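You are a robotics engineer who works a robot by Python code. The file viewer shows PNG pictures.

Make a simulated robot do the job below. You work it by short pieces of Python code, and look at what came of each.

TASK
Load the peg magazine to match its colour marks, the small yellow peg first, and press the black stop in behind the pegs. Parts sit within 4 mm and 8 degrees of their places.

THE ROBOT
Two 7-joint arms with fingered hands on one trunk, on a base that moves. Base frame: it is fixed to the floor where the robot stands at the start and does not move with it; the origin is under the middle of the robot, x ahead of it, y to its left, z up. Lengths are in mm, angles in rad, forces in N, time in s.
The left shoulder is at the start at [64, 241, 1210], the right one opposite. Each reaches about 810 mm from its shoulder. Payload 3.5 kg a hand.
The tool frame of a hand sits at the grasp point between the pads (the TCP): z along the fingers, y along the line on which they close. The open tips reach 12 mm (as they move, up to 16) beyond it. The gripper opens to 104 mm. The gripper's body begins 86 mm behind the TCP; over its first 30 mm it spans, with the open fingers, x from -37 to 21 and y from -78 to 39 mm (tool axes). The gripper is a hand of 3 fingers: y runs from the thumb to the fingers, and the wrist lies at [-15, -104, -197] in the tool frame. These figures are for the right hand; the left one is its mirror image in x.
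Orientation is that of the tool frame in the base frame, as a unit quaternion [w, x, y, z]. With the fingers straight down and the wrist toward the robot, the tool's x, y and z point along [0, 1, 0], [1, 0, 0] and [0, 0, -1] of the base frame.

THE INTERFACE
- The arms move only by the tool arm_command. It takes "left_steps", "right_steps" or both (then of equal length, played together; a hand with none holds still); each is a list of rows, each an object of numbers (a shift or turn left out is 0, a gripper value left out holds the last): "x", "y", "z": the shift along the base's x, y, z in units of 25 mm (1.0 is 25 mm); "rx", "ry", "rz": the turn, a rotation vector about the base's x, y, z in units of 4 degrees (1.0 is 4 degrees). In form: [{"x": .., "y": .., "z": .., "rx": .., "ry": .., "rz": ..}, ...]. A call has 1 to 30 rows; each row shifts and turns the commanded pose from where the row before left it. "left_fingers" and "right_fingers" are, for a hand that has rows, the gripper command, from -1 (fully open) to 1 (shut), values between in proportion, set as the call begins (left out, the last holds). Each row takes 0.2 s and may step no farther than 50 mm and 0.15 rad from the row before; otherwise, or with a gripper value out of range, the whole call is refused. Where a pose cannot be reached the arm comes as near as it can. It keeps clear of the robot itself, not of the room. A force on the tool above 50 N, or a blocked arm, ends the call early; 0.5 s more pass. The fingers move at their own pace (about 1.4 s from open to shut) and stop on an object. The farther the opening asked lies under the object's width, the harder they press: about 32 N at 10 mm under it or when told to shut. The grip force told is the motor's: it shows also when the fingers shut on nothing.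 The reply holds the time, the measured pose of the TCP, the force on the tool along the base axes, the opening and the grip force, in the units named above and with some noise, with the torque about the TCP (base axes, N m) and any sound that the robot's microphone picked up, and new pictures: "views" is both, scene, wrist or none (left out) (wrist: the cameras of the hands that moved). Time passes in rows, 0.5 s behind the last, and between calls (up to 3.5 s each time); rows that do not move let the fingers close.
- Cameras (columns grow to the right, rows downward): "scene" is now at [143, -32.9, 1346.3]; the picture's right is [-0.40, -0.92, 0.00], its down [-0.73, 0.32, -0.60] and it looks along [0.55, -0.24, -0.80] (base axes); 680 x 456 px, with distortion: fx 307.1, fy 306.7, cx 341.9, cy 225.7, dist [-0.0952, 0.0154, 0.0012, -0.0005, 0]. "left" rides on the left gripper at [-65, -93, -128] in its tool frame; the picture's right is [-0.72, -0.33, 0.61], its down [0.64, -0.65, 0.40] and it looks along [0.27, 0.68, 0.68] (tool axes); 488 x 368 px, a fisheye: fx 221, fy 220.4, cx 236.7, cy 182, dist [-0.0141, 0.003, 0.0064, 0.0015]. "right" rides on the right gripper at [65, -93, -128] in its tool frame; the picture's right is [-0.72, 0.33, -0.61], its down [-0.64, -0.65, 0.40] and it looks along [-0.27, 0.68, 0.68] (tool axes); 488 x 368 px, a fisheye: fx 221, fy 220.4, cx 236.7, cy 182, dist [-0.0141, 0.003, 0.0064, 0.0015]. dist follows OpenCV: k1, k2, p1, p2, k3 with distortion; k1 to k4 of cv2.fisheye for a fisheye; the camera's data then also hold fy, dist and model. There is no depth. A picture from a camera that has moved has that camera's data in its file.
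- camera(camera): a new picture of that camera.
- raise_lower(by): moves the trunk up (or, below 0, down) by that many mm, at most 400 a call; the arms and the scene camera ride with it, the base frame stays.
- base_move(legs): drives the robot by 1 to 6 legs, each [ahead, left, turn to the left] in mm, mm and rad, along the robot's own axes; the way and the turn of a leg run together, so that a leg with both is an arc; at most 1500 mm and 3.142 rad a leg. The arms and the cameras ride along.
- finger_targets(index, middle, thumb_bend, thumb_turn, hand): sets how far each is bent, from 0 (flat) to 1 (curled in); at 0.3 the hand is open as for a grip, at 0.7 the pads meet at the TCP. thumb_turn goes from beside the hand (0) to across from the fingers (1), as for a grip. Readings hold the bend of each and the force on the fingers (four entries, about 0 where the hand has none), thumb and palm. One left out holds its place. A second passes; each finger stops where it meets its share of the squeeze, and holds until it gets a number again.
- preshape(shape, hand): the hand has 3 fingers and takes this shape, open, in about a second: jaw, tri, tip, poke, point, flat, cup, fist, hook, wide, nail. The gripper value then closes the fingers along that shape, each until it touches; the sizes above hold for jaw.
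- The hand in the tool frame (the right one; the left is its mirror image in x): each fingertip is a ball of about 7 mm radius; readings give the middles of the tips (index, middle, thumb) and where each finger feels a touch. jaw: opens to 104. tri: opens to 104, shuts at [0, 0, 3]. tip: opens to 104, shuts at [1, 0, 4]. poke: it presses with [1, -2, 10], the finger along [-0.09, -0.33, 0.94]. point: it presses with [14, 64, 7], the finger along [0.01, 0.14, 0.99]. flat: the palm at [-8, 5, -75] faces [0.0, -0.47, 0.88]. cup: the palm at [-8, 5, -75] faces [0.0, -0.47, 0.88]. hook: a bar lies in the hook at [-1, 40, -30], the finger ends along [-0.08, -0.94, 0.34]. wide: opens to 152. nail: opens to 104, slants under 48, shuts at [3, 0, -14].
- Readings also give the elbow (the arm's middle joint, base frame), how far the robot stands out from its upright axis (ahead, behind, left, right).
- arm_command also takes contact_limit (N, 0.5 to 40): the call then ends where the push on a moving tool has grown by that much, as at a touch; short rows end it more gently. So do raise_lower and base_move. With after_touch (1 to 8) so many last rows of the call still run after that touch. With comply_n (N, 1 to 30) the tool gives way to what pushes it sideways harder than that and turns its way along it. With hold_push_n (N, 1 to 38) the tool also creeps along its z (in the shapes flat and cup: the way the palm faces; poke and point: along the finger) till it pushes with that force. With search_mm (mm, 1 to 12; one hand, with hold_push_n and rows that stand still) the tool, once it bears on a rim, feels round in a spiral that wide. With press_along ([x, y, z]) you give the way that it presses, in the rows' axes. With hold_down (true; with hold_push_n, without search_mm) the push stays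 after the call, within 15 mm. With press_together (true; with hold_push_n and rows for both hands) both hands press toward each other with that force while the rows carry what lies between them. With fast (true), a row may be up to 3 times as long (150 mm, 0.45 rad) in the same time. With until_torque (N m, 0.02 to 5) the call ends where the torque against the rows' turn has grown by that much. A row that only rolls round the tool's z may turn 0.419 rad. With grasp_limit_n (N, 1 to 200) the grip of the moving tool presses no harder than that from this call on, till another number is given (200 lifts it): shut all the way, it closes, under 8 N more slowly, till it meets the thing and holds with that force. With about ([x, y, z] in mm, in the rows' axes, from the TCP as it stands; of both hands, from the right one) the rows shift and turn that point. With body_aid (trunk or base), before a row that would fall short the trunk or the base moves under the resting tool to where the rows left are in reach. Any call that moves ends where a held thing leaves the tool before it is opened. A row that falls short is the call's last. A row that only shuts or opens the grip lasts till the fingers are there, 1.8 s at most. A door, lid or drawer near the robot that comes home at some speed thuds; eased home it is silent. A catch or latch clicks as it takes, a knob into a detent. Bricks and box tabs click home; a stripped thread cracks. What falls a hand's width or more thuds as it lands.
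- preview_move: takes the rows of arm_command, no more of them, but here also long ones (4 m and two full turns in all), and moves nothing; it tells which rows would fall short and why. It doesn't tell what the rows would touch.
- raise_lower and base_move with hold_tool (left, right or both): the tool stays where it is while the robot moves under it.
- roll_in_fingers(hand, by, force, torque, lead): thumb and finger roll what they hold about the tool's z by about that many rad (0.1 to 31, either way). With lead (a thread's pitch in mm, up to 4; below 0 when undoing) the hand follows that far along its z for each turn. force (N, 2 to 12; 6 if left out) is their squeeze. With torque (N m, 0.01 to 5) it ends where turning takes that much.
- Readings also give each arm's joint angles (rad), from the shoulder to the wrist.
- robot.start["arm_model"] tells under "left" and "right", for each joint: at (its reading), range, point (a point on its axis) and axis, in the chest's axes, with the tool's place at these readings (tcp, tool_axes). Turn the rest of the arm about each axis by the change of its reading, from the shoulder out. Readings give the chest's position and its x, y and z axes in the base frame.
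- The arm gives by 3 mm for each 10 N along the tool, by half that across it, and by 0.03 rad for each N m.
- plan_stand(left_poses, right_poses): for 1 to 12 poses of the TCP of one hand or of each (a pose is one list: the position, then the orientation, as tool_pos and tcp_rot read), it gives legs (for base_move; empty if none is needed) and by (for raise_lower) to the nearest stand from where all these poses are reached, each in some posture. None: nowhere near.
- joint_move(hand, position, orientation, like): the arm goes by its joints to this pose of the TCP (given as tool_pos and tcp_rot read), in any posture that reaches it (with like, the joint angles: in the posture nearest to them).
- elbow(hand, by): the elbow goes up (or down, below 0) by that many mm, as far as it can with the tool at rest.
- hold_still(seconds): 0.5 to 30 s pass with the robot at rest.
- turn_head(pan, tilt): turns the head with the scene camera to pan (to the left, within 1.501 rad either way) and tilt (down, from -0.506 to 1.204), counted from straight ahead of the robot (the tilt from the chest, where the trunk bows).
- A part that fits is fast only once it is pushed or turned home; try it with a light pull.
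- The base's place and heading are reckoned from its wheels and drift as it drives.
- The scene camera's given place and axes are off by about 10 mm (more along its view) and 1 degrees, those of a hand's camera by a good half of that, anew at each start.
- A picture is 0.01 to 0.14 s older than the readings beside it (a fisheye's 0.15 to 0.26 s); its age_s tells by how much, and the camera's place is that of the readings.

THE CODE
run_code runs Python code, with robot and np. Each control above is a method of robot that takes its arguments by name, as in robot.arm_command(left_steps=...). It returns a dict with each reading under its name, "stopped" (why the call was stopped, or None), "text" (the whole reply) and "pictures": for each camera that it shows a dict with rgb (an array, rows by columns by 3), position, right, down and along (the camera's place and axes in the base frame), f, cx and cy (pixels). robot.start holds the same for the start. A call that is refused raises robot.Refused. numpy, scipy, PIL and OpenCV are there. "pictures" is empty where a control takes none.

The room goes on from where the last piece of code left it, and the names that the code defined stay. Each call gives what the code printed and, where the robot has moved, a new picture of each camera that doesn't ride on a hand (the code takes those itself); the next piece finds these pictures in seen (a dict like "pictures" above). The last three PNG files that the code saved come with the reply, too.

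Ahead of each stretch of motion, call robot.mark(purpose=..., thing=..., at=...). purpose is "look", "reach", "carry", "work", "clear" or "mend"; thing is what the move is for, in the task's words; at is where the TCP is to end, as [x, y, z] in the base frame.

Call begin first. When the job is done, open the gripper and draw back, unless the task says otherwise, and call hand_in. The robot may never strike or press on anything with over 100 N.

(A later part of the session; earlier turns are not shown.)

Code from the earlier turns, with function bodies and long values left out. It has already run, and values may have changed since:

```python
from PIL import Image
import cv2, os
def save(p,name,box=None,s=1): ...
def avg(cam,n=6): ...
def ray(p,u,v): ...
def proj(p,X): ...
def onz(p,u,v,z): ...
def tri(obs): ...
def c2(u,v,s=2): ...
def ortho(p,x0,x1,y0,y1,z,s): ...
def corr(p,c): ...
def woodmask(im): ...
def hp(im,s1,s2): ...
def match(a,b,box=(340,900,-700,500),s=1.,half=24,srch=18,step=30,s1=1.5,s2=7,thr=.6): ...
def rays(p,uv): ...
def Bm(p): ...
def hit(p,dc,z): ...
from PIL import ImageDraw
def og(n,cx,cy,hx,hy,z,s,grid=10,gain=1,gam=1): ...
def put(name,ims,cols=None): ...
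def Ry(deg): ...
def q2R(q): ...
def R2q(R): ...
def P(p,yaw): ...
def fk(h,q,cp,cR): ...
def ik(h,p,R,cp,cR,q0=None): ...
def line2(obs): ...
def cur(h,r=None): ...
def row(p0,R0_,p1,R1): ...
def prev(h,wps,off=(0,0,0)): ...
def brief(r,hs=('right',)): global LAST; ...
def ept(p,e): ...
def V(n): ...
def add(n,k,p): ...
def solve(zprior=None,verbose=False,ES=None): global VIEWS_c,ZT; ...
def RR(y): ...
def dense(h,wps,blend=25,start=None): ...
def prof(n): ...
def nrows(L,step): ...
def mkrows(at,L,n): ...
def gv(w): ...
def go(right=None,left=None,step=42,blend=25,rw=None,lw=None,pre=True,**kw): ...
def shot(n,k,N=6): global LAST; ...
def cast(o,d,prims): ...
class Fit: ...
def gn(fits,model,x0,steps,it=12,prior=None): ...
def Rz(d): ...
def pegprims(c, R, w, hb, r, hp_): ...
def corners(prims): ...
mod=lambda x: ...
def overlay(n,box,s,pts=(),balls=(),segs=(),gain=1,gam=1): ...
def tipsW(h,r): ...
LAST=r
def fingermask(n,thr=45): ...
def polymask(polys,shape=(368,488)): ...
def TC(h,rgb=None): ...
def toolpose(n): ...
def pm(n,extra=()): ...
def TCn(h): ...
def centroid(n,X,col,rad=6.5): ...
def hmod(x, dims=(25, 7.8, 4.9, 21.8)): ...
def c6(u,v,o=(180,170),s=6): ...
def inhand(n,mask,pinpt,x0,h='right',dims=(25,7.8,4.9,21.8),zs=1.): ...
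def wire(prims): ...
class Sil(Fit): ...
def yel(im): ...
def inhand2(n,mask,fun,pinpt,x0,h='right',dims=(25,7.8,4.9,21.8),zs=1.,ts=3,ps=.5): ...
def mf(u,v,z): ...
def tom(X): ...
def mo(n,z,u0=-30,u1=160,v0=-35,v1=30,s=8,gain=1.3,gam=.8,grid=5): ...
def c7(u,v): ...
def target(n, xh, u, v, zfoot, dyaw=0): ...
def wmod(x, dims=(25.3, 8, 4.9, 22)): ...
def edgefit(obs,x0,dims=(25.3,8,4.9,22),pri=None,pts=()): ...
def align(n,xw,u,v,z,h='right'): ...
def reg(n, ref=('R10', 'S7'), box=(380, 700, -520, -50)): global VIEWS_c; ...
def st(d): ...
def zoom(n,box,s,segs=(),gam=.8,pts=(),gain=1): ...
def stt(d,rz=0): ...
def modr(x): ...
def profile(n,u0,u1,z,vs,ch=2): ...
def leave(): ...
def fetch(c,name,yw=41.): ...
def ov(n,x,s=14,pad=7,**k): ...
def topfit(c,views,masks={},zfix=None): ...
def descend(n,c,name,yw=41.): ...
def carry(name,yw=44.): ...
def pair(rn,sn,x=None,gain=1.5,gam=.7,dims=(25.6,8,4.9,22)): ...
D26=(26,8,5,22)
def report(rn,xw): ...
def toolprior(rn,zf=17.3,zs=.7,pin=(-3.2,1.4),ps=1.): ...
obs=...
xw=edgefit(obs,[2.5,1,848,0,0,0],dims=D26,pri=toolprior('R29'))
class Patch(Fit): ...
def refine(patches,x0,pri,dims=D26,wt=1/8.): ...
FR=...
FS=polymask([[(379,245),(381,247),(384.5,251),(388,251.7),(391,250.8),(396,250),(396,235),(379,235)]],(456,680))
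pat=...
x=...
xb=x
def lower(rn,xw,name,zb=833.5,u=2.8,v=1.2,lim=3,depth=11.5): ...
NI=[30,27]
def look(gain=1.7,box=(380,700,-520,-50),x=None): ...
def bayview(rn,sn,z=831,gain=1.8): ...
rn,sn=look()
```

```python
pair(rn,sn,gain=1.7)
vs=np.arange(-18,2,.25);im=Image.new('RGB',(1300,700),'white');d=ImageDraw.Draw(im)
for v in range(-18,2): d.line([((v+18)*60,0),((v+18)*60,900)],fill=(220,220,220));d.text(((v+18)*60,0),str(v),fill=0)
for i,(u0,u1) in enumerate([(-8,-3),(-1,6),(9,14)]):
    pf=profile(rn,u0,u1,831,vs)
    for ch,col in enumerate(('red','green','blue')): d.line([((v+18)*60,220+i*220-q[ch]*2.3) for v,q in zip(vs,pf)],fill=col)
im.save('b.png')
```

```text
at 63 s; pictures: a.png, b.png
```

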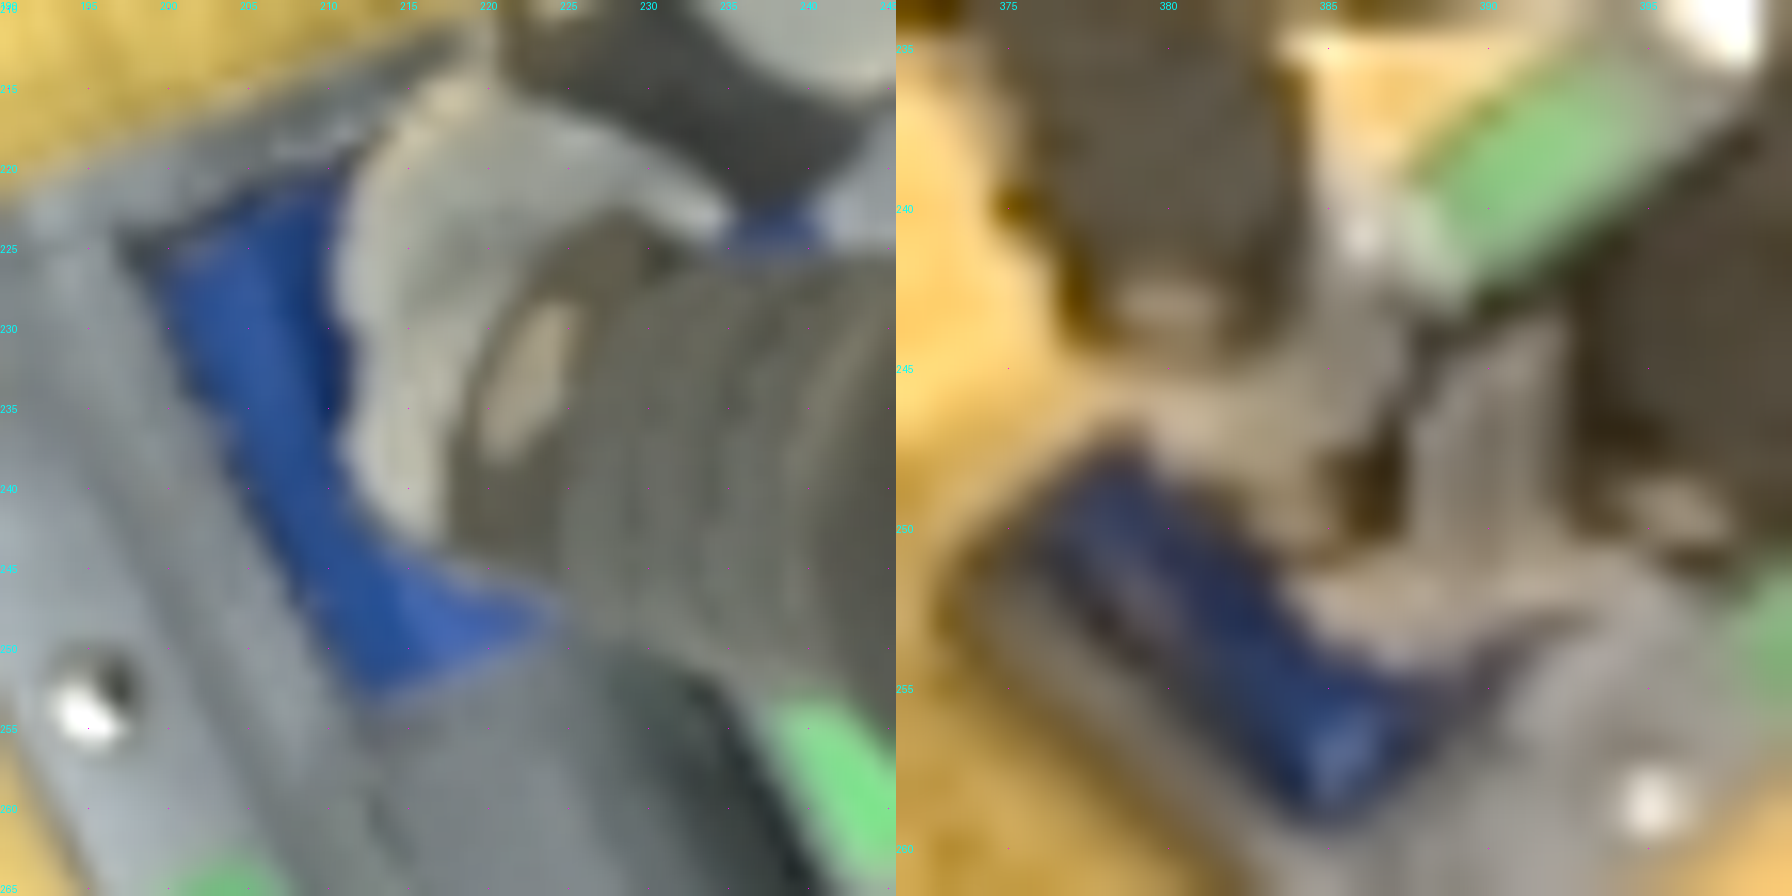

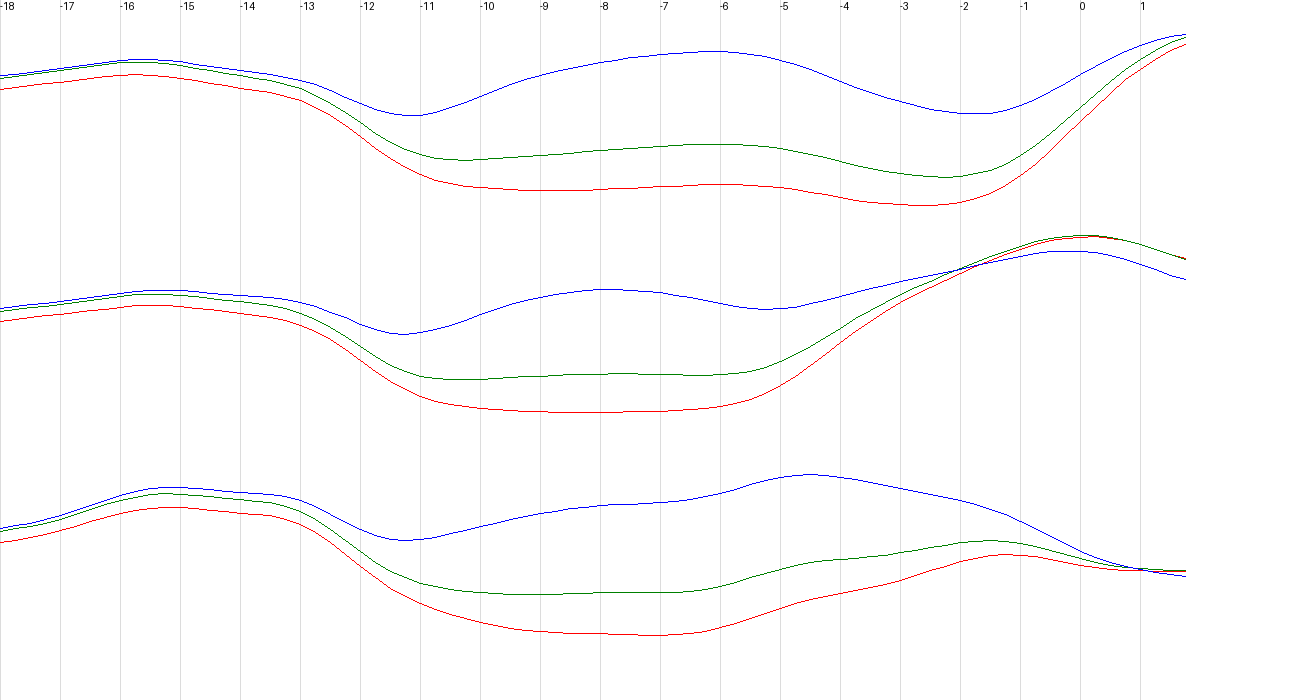

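```python
obs=[('R30','nt',[(205.5,223.8),(209.3,233.5),(215.3,248)],.45),('R30','lt',[(206,222.2),(210.8,219.8)],.4),('R30','lv',[(200.3,225.2),(204,223.2)],.4),('R30','rv',[(213,253.4),(216.5,252)],.4),('R30','rt',[(218.5,251.2),(223.5,249)],.4),
('S27','lb',[(377,251.7),(383.5,258.3)],.6),('S27','lt',[(378.5,249.5),(385.3,256.3)],.6),('S27','nb',[(386,259.3),(389.5,256.8)],.6)]
xw=edgefit(obs,[2.5,1,839,0,0,0],dims=D26,pri=toolprior('R30',15.4,1));report('R30',xw)
print(np.array([tom(c) for c in corners(wmod(xw,D26)[:1])])[::2])
pair('R30','S27',xw,dims=D26,gain=1.7)
```

```text
[  2.774   1.226 839.095  -0.255  -8.318   4.805] sd [0.283 0.63  0.671 1.746 3.355 2.145] res [-0.9 -0.3  0.1  0.1 -0.9  1.8  0.5  0.1 -1.3 -0.9  0.8 -0.6 -1.7  0.6
 -0.5  1.   1.1 -0.3  0.   1.7]
foot top in tool [-1.41   1.781 15.119] pin at z=3 [-3.163  3.066  3.196] bottom centre [  2.107   0.07  831.207]
[[-10.827 -12.657 834.168]
 [-10.869  13.069 830.401]
 [ 15.083 -12.929 832.014]
 [ 15.04   12.797 828.247]]
at 63 s; pictures: a.png
```

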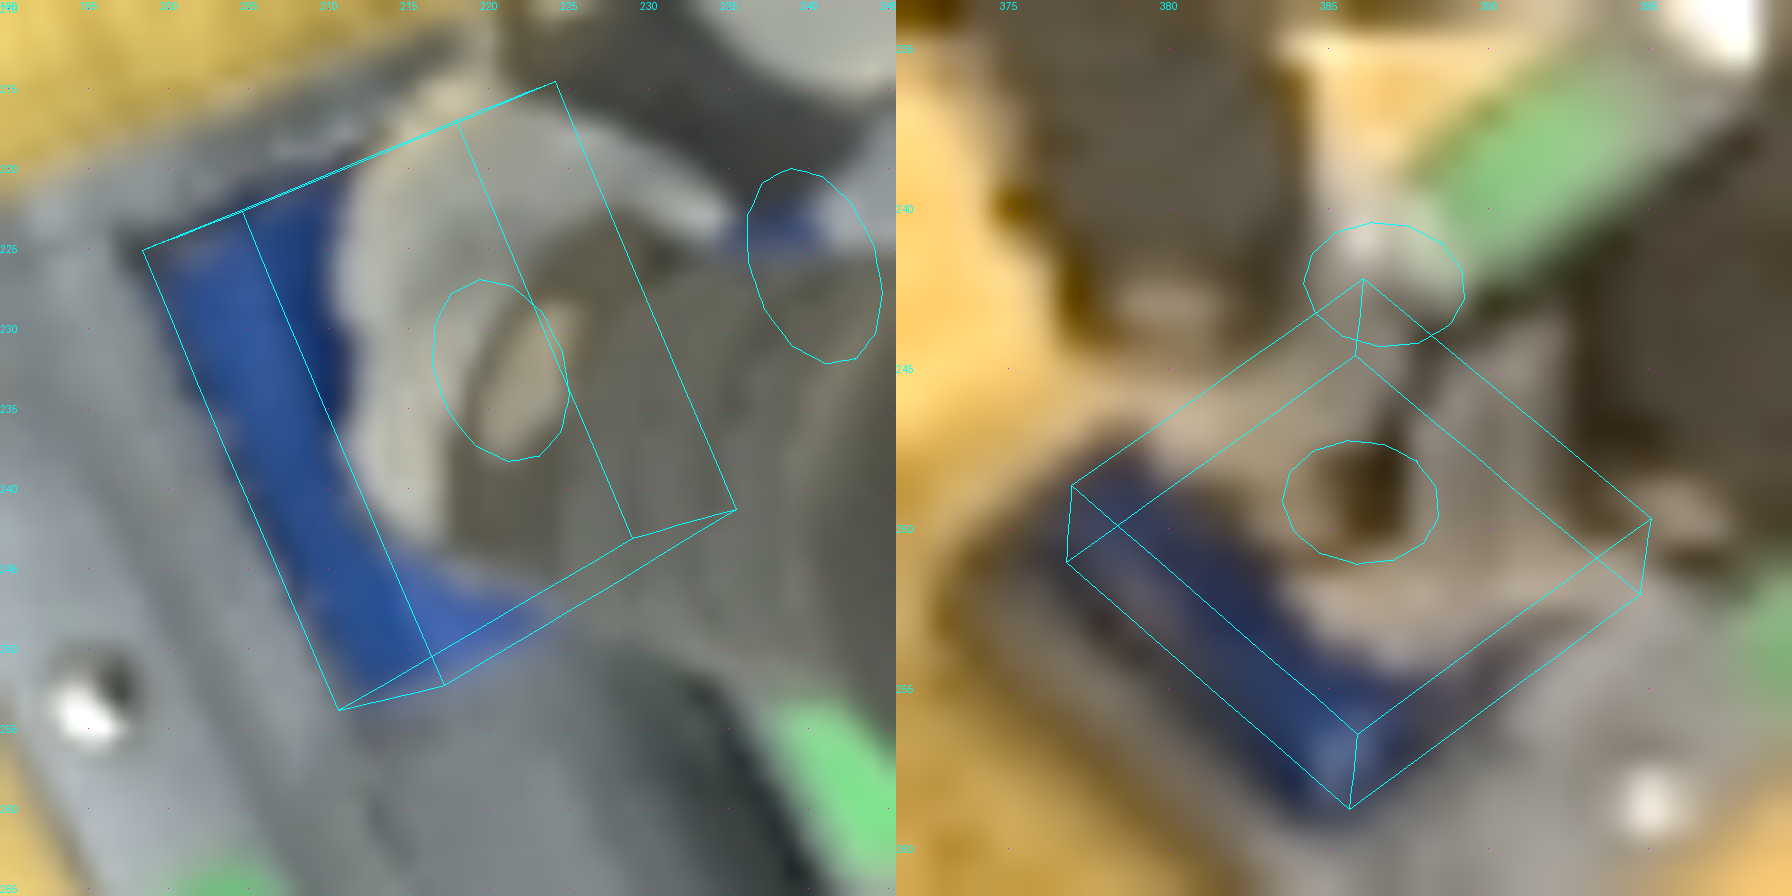

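```python
def nudge(xw,name,lift=.7,lim=4,depth=10,u=2.8,v=1.2):
    xw=np.array(xw,float);tg,Rt=align(None,xw,u,v,xw[2]+lift);p,R=cur('right');print('move',tg-p)
    robot.mark(purpose='carry',thing=name,at=[float(a) for a in tg-[0,0,7.5]])
    k=int(round(depth/1.8));rows=[row(p,R,tg,Rt),st([0,0,-.3])]+[st([0,0,-depth/k])]*k
    r=robot.arm_command(right_steps=rows,contact_limit=lim);brief(r)
nudge([2.8,1.85,838.5,-1.8,0,2],'blue peg')
rn,sn=look();bayview(rn,sn)
```

```text
move [-0.748  0.245  0.69 ]
t 64.9 stopped: stopped in row 8 (right hand): the force on the tool changed by as much as was asked; the commanded pose now lies on the row's line, as far along as the tool got
right [ 448.8 -357.2  850. ] yaw 48.17 z [ 0.028 -0.006 -1.   ] F [-0.3, 0.2, 0.9] T [0.04, -0.01, -0.02] w 0.0 gf 13.9 
  tips [[6.0, -1.2, 2.0], [-11.9, 5.0, 2.6], [-1.1, -4.0, 1.8]] ff [0.1, 5.2, 0.0, 0.0, 0.1, 0.0] q [0.73, 1.286, -1.349, 2.159, 0.757, -0.525, 0.26] elbow [221.1, -637.2, 1171.0]
  > right_touch: [-, [-6.8, 7.1, 2.9], -]
  > right joints allow a turn about the tool's z of: [2.269, 0.0]
  > stopped in row 8 (right hand): the force on the tool changed by as much as was asked; the commanded pose now lies on the row's line, as far along as the tool got
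reg R31 224 [-0.284  1.165  0.691  0.002  0.002  0.002] 0.11
reg S28 257 [ 0.156 -0.358 -0.104 -0.001  0.001 -0.001] 0.05
R31 S28 tool [  2.291  -0.94  850.046] [array([ -2. ,  -5.2, 847.9]), array([  9.4,   9.9, 847.8]), array([  5.5,  -3.6, 848.2])]
at 65 s; pictures: scene, c.png
```

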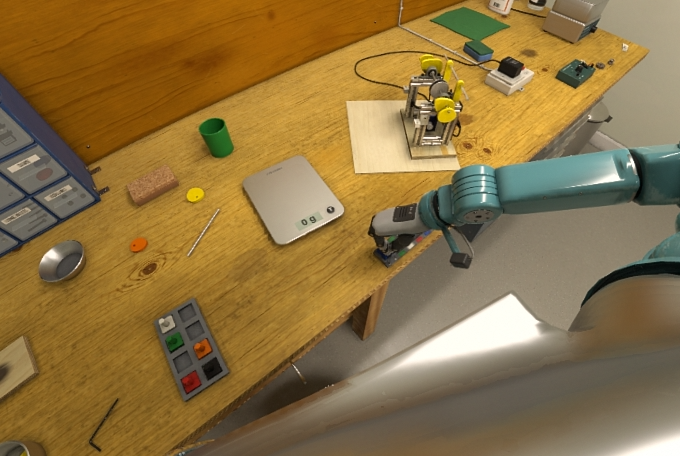

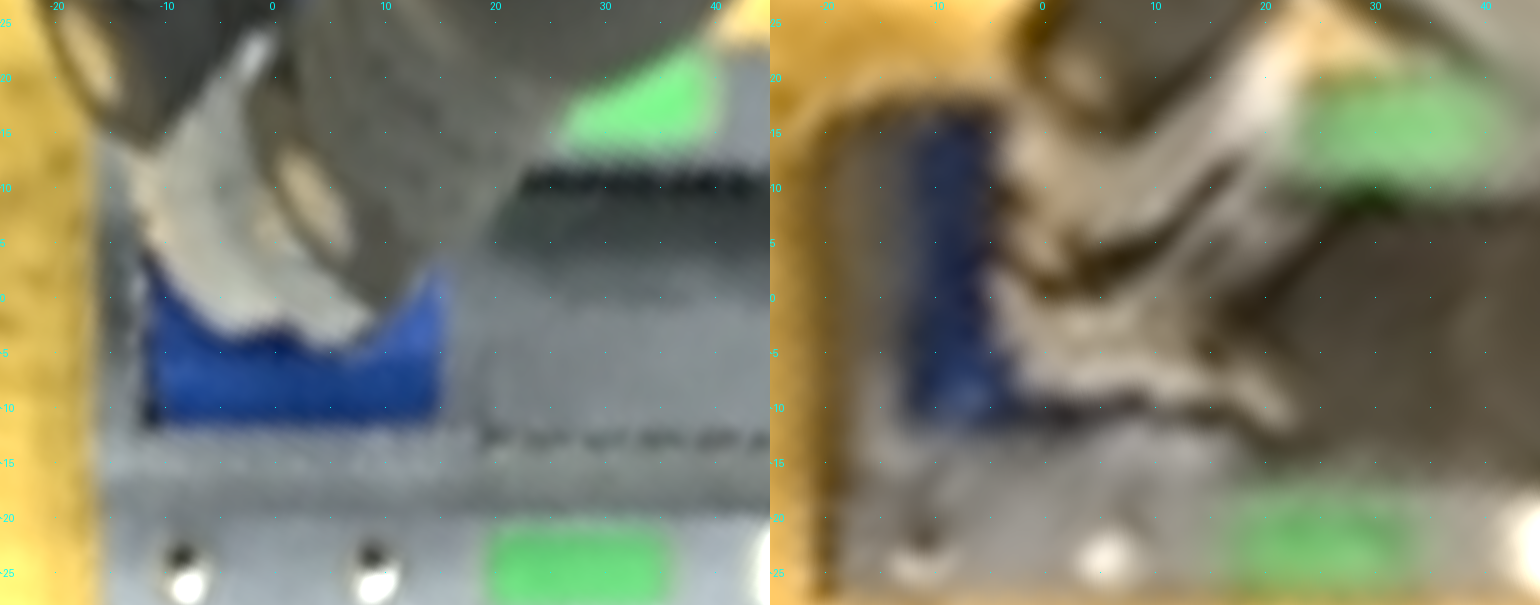

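```python
pair(rn,sn,gain=1.7);print(LAST['right_bend'])
put('b.png',[zoom(n,(195,205,255,260),10,gain=1.6) for n in ('R29','R30','R31')])
```

```text
[0.72, 0.71, 0.72, 1.0]
at 65 s; pictures: a.png, b.png
```

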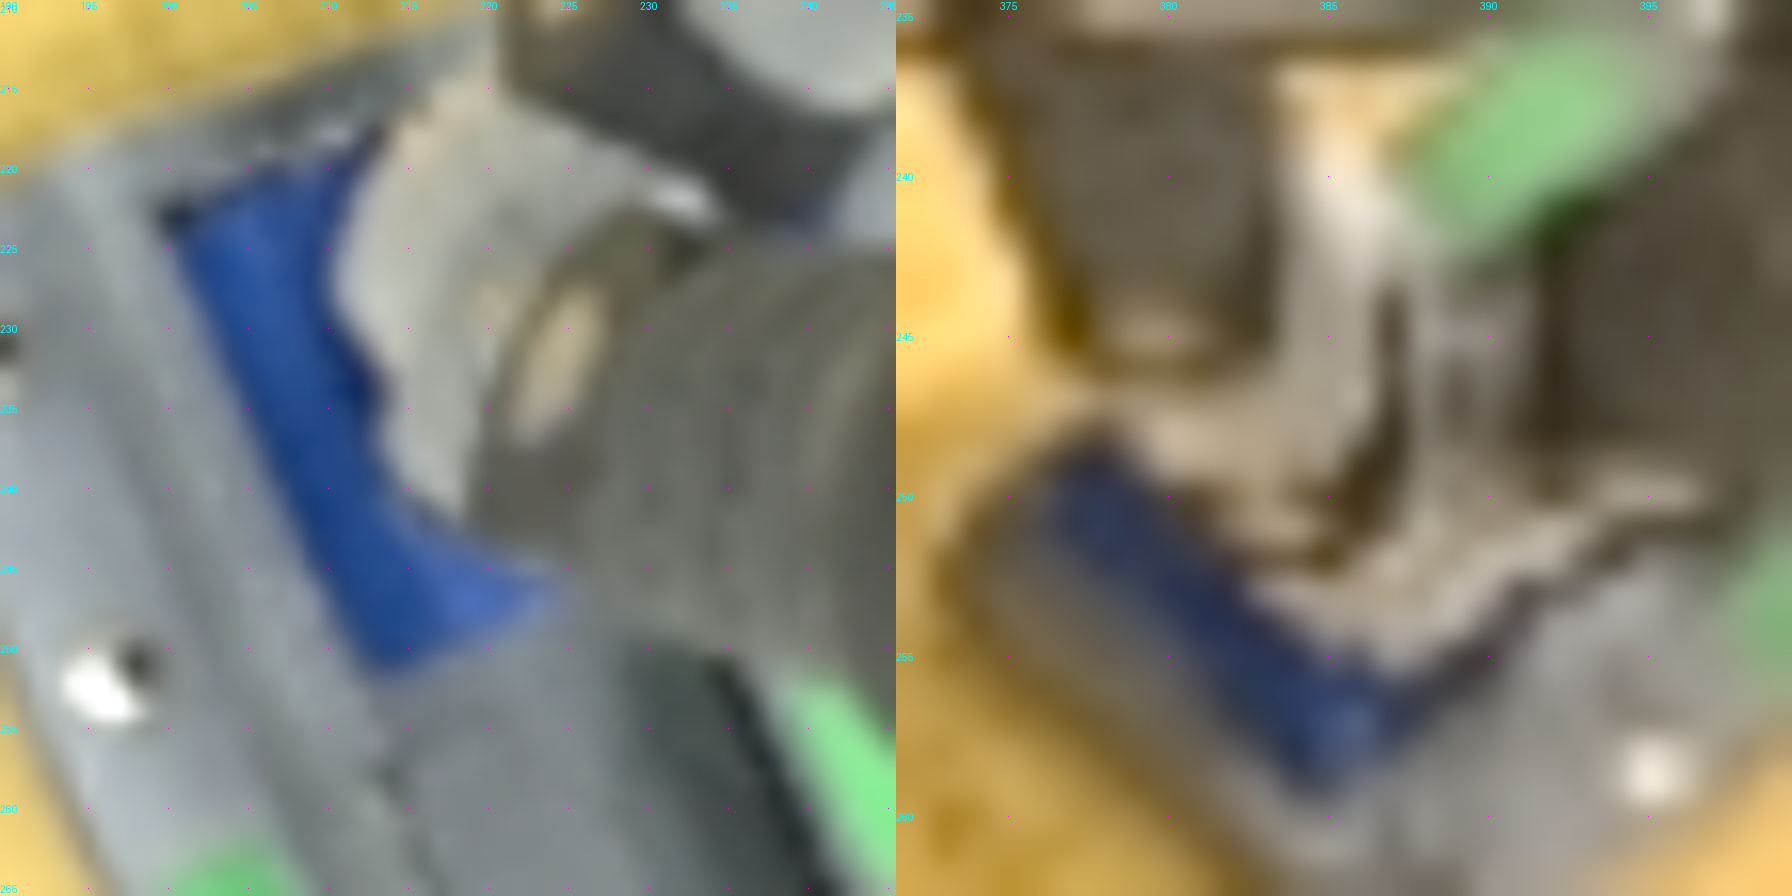

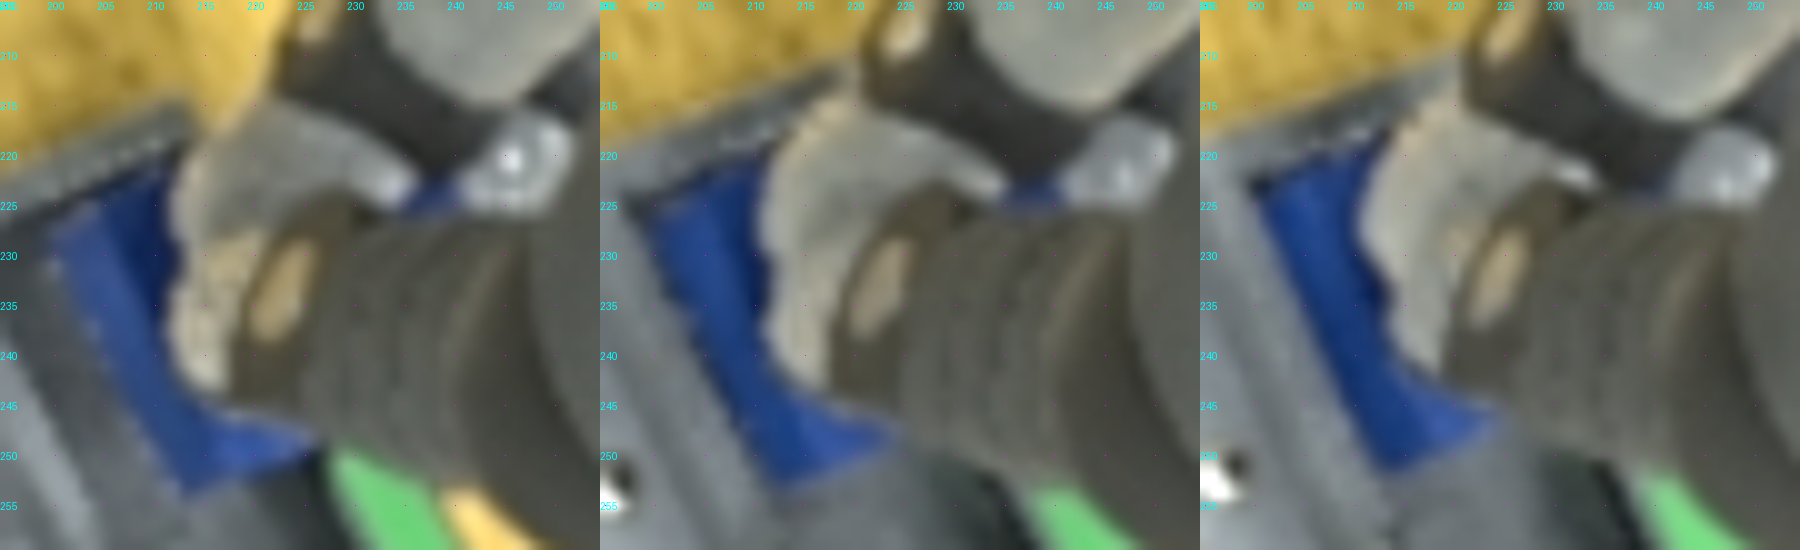

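```python
def plot(name,curves,lo,hi,sc=2.,H=200):
    W=1500;k=W/(hi-lo);im=Image.new('RGB',(W,H*len(curves)+20),'white');d=ImageDraw.Draw(im)
    for v in range(int(lo),int(hi)+1): d.line([((v-lo)*k,0),((v-lo)*k,im.height)],fill=(225,225,225));d.text(((v-lo)*k+2,0),str(v),fill=0)
    for i,(lab,xs,pf) in enumerate(curves):
        d.text((5,20+i*H),lab,fill=0)
        for ch,col in enumerate(('red','green','blue')): d.line([((v-lo)*k,H*(i+1)+10-q[ch]*sc) for v,q in zip(xs,pf)],fill=col)
    im.save(name)
vs=np.arange(-20,24,.25)
plot('a.png',[(n,vs,profile(n,a,b,831,vs)) for n,a,b in [('S27',-7.5,-4),('S28',-9,-6),('S7',-8,-4),('S17',-9,-6.5)]],-20,24,sc=1.7)
vs=np.arange(-18,4,.25)
plot('b.png',[(n+str((a,b)),vs,profile(n,a,b,831,vs)) for n,a,b in [('R31',-10,-7),('R31',-3,3),('R31',10,14),('R29',-8,12)]],-18,4,sc=1.8)
print(tom(V('R31')['position']),tom(V('S28')['position']))
```

```text
[  -1.931 -114.449  981.583] [-250.472 -175.762 1391.178]
at 65 s; pictures: a.png, b.png
```

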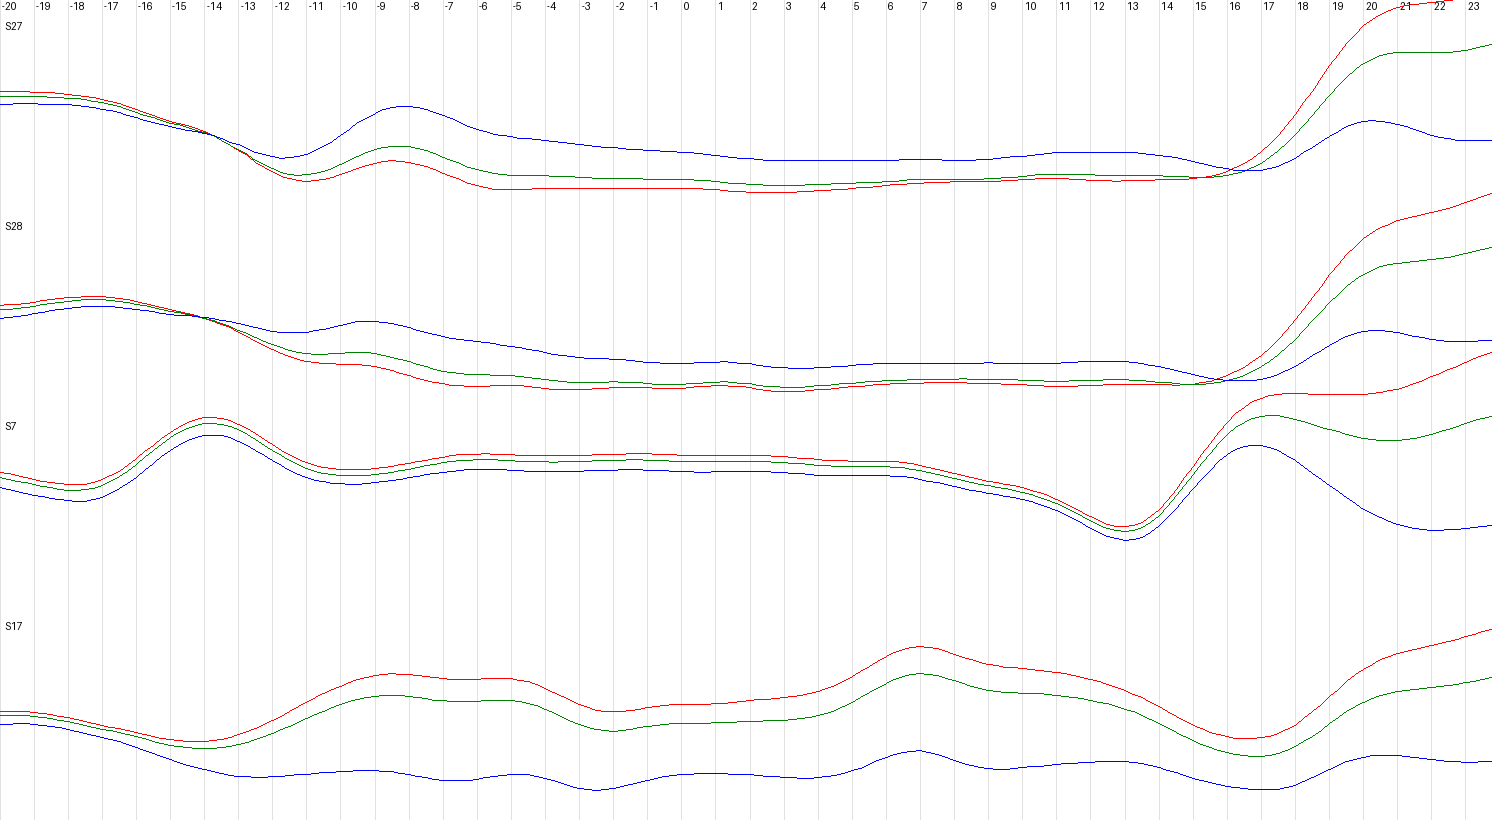

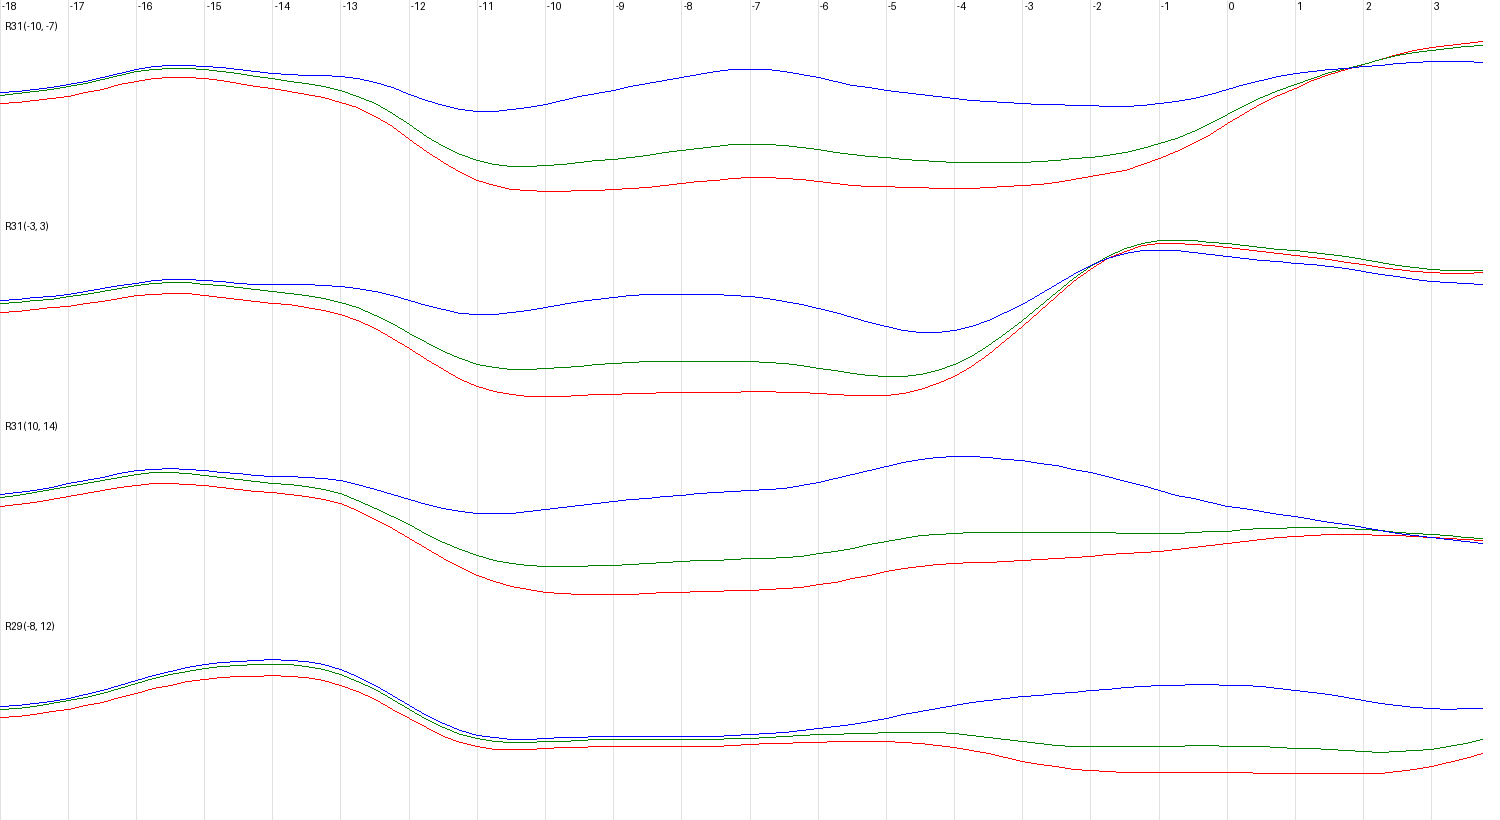

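```python
def dip(xw,name,u=2.8,lim=4,hover=None,v_in=0.65):
    # peg poses as (v, z of the foot's bottom centre, roll); the grip is taken as rigid
    p,R=cur('right');_,_,Rp,_=wmod(xw,D26)[0];c=mf(*xw[:3])
    def tp(v,z,roll):
        Rn=wmod([0,0,0,0,roll,0])[0][2];cn=mf(u,v,z)+Rn[:,2]*8;D=Rn@Rp.T;return cn+D@(p-c),D@R
    seq=(hover or [])+[(1.45,830.6,4),(v_in+.15,830.2,4),(v_in,829.4,4),(v_in+.1,828,3.2),(.95,826.5,2.2),(1.1,825,1),(1.2,823.5,0),(1.2,822.2,0),(1.2,821,0)]
    ps=[(p,R)]+[tp(*s) for s in seq];rows=[row(*ps[i],*ps[i+1]) for i in range(len(seq))]
    robot.mark(purpose='carry',thing=name,at=[float(a) for a in ps[-3][0]])
    r=robot.arm_command(right_steps=rows,contact_limit=lim);brief(r)
dip(np.array([2.0,1.6,839,0,0,0]),'blue peg',hover=[(1.6,831.6,2)])
rn,sn=look();bayview(rn,sn)
```

```text
t 66.5 stopped: stopped in row 5 (right hand): the force on the tool changed by as much as was asked; the commanded pose now lies on the row's line, as far along as the tool got
right [ 445.9 -359.4  849.4] yaw 48.24 z [ 0.09   0.012 -0.996] F [-1.9, -1.9, 1.1] T [0.0, -0.01, -0.04] w 0.0 gf 13.5 
  tips [[5.3, -2.5, 1.7], [-10.9, 2.8, 3.0], [-1.9, -1.9, 0.7]] ff [0.5, 0.0, 0.1, 0.0, 0.0, 0.0] q [0.653, 1.314, -1.321, 2.176, 0.6, -0.45, 0.353] elbow [212.4, -639.9, 1173.1]
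  > right_touch: [[3.3, 8.5, -7.9], -, -]
  > right joints allow a turn about the tool's z of: [2.269, 0.0]
  > stopped in row 5 (right hand): the force on the tool changed by as much as was asked; the commanded pose now lies on the row's line, as far along as the tool got
reg R32 220 [ 0.29   0.479  0.125  0.001  0.001 -0.001] 0.11
reg S29 264 [ 0.2   -0.352 -0.309 -0.001  0.001 -0.   ] 0.06
R32 S29 tool [  4.328  -4.525 849.075] [array([  1.4,  -9.4, 846.9]), array([ 11.8,   4.1, 846.9]), array([  7. ,  -5. , 848.4])]
at 66 s; pictures: scene, c.png
```

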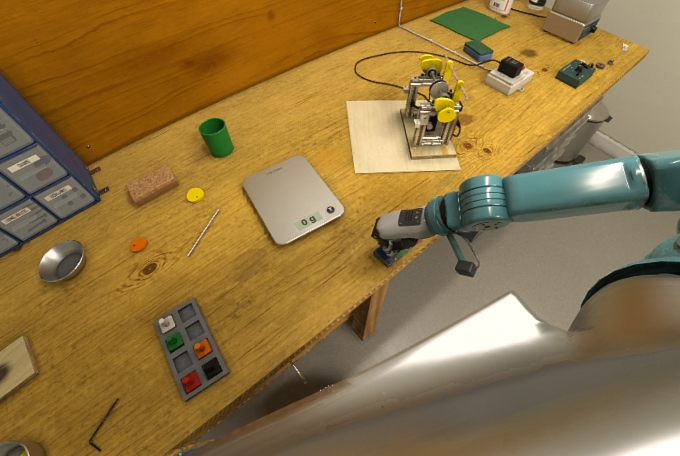

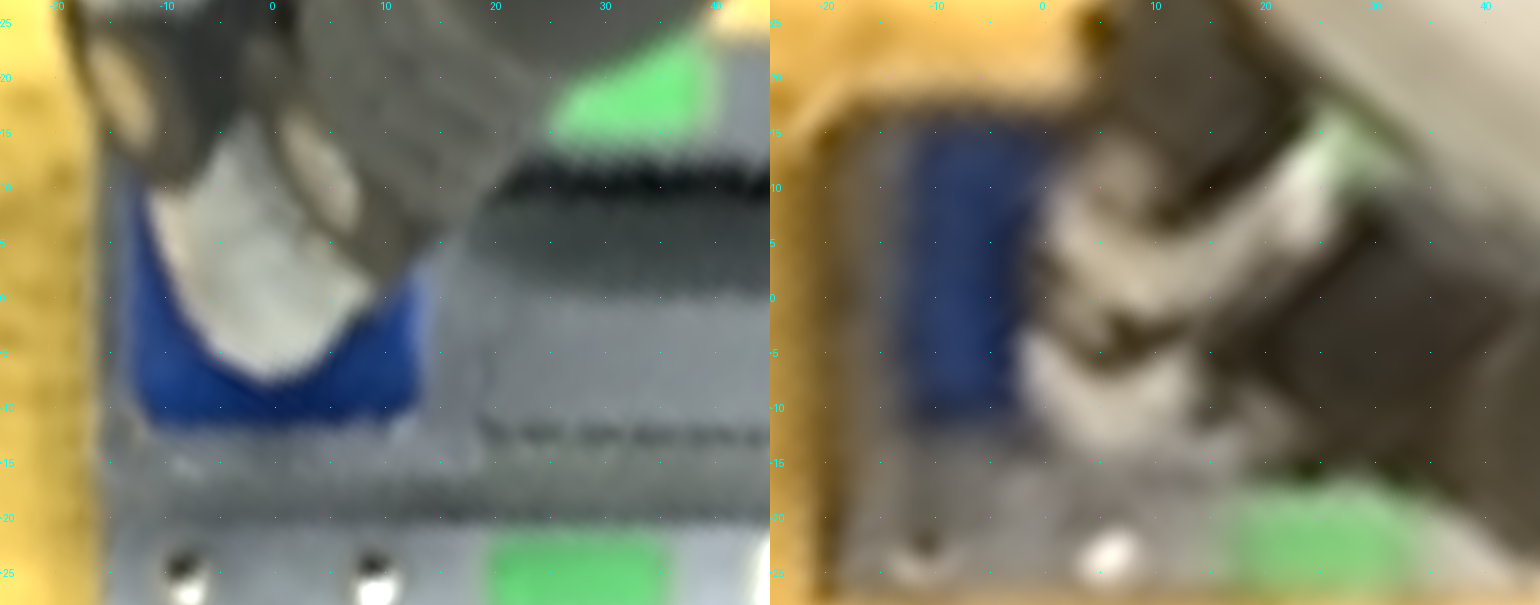

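```python
pair(rn,sn,gain=1.9);print(LAST['right_bend'],tom(V(rn)['position']))
vs=np.arange(-18,20,.25)
def profu(n,v0,v1,z,us):
    p=V(n);o=[]
    for u in us:
        X=np.array([mf(u,v,z) for v in np.linspace(v0,v1,9)]);uv=proj(p,X).astype(np.float32)
        o.append(cv2.remap(p['rgb'].astype(np.float32),uv[None,:,0],uv[None,:,1],cv2.INTER_CUBIC)[0].mean(0))
    return np.array(o)
plot('b.png',[(rn+' v left',vs,profile(rn,-11.5,-9.5,831,vs)),(rn+' v right',vs,profile(rn,9.5,12,831,vs)),(rn+' u',vs,profu(rn,-9,-6,831,vs)),(rn+' u',vs,profu(rn,-2,2,831,vs)),(sn+' u',vs,profu(sn,0,12,831,vs)),(sn+' v',vs,profile(sn,-10,-5,831,vs))],-18,20,sc=1.6,H=160)
```

```text
[0.72, 0.71, 0.71, 1.0] [   0.148 -126.391  972.91 ]
at 66 s; pictures: a.png, b.png
```

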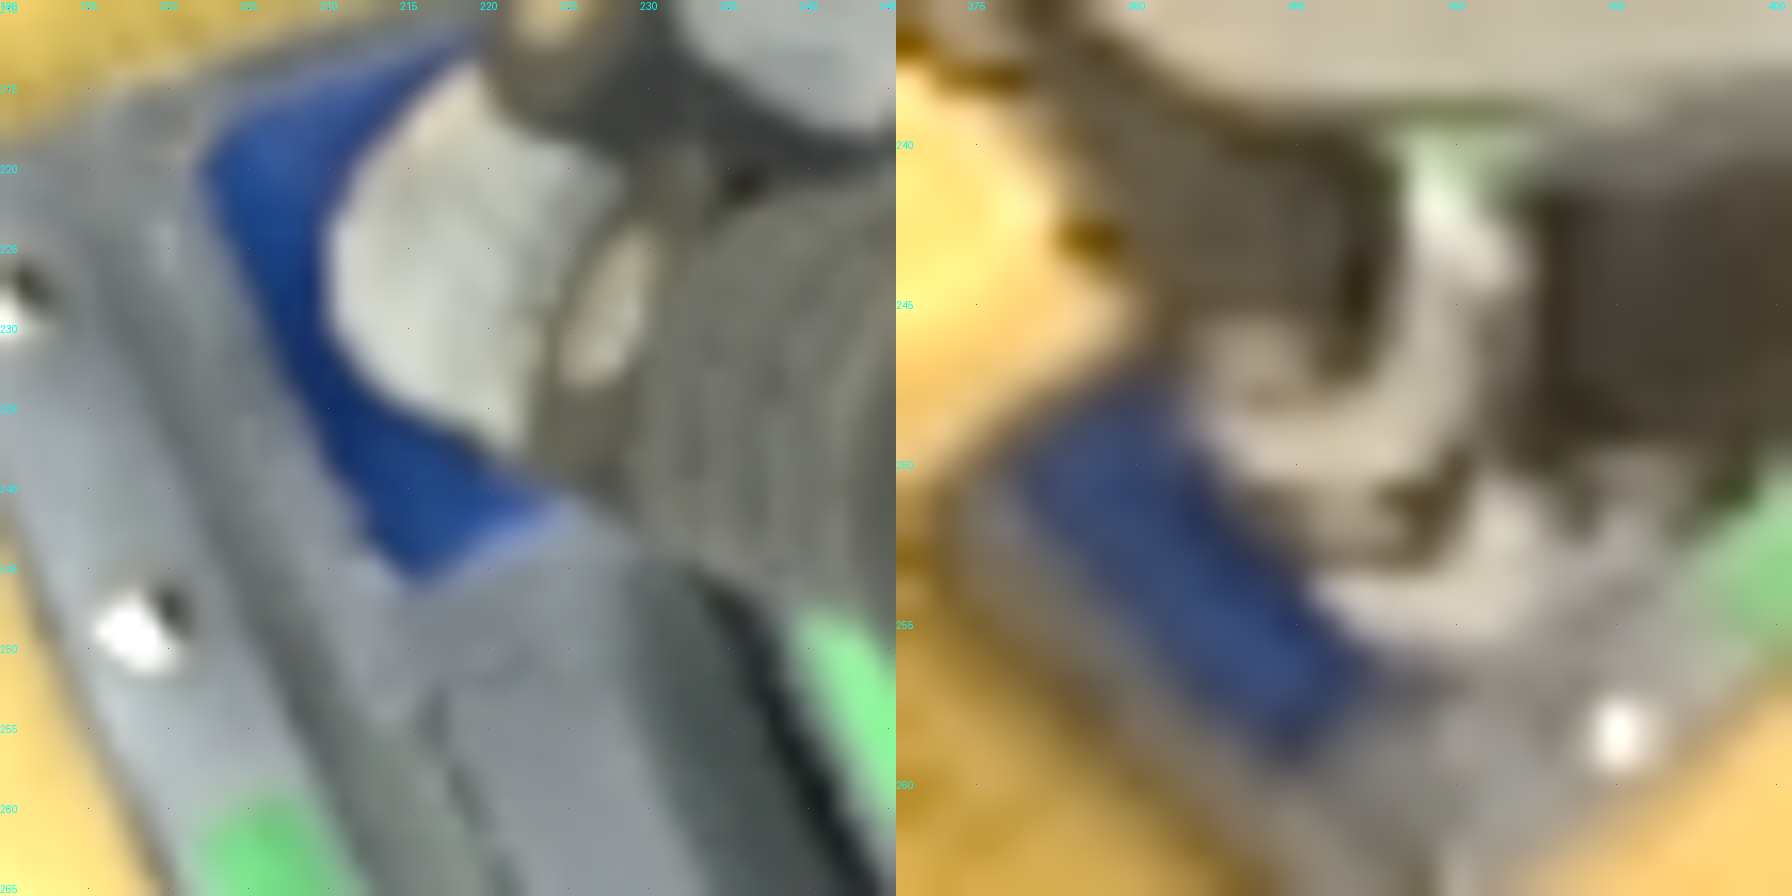

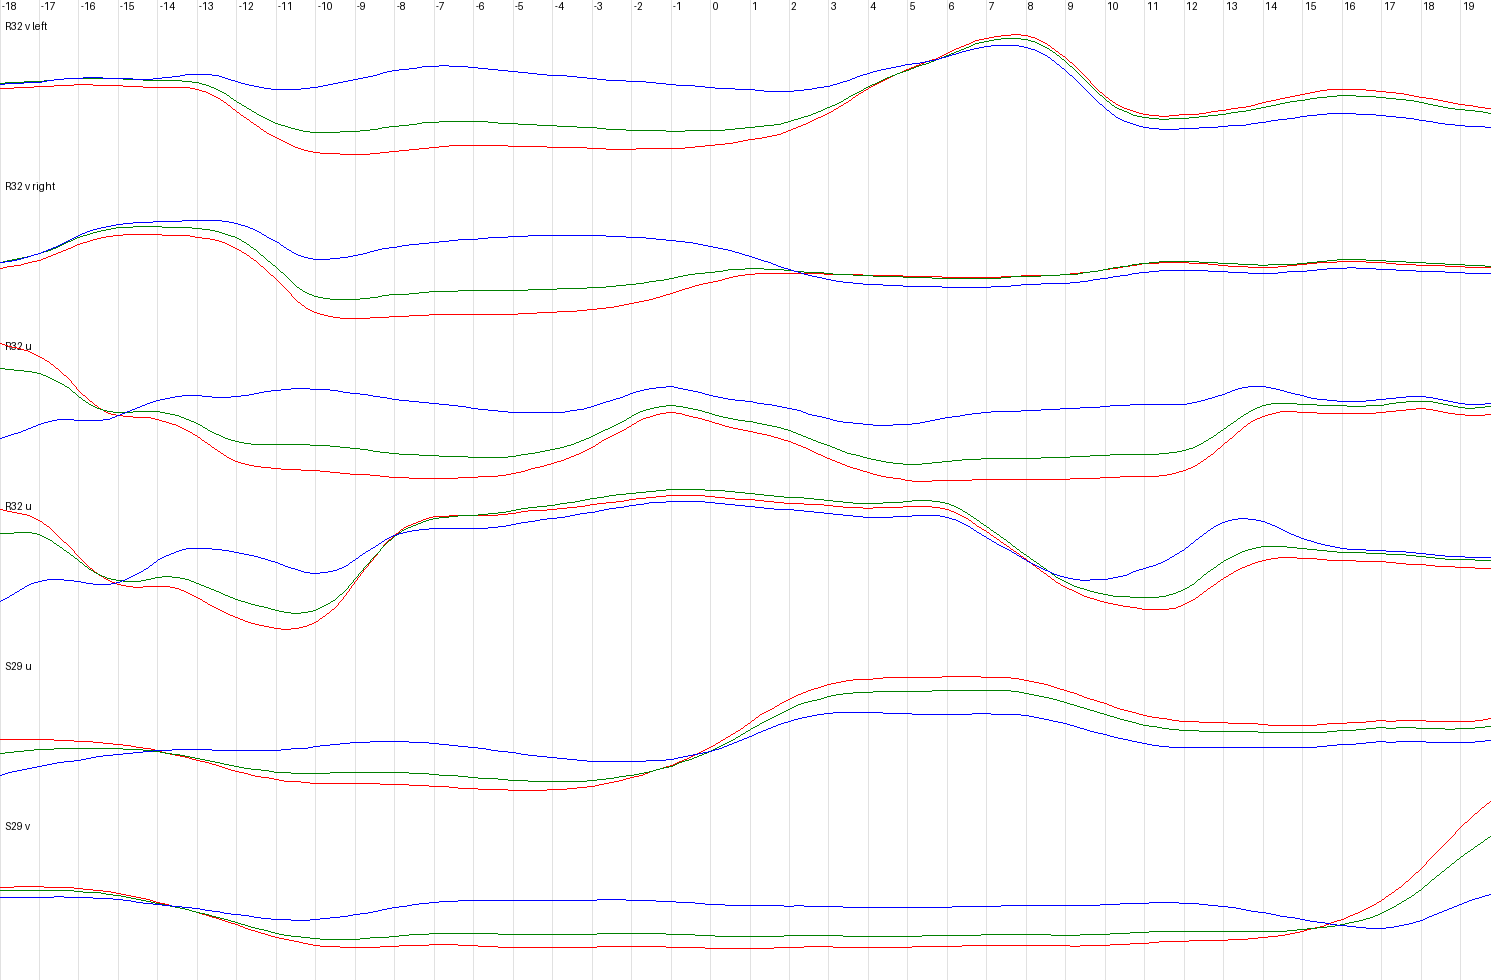

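```python
robot.mark(purpose='mend',thing='blue peg',at=[float(a) for a in cur('right')[0]])
r=robot.finger_targets(thumb_bend=0.48,hand='right');brief(r)
rn,sn=look();bayview(rn,sn);pair(rn,sn,gain=1.7)
```

```text
t 67.7 stopped: None
right [ 446.3 -359.4  848.8] yaw 48.24 z [ 0.09   0.012 -0.996] F [0.0, 0.6, 0.4] T [0.0, -0.03, -0.04] w 13.5 gf 0.1 
  tips [[3.6, -11.1, -2.3], [-10.5, -0.6, 1.3], [-4.4, -36.5, 4.2]] ff [0.0, 0.2, 0.1, 0.0, 0.1, 0.1] q [0.649, 1.312, -1.319, 2.178, 0.595, -0.452, 0.358] elbow [212.4, -639.9, 1173.1]
  > left_mean force: [-0.21, 0.18, -0.13]
  > right_mean force: [-0.42, -0.37, 0.44]
reg R33 216 [-0.833  1.212  0.995  0.     0.001 -0.   ] 0.1
reg S30 266 [ 0.252 -0.37  -0.157 -0.001  0.001 -0.   ] 0.05
R33 S30 tool [  2.895  -4.549 848.969] [array([  6.1, -15.9, 850.3]), array([ 11.9,   0.9, 848.2]), array([ 27. , -31.8, 842.5])]
at 68 s; pictures: scene, c.png, a.png
```

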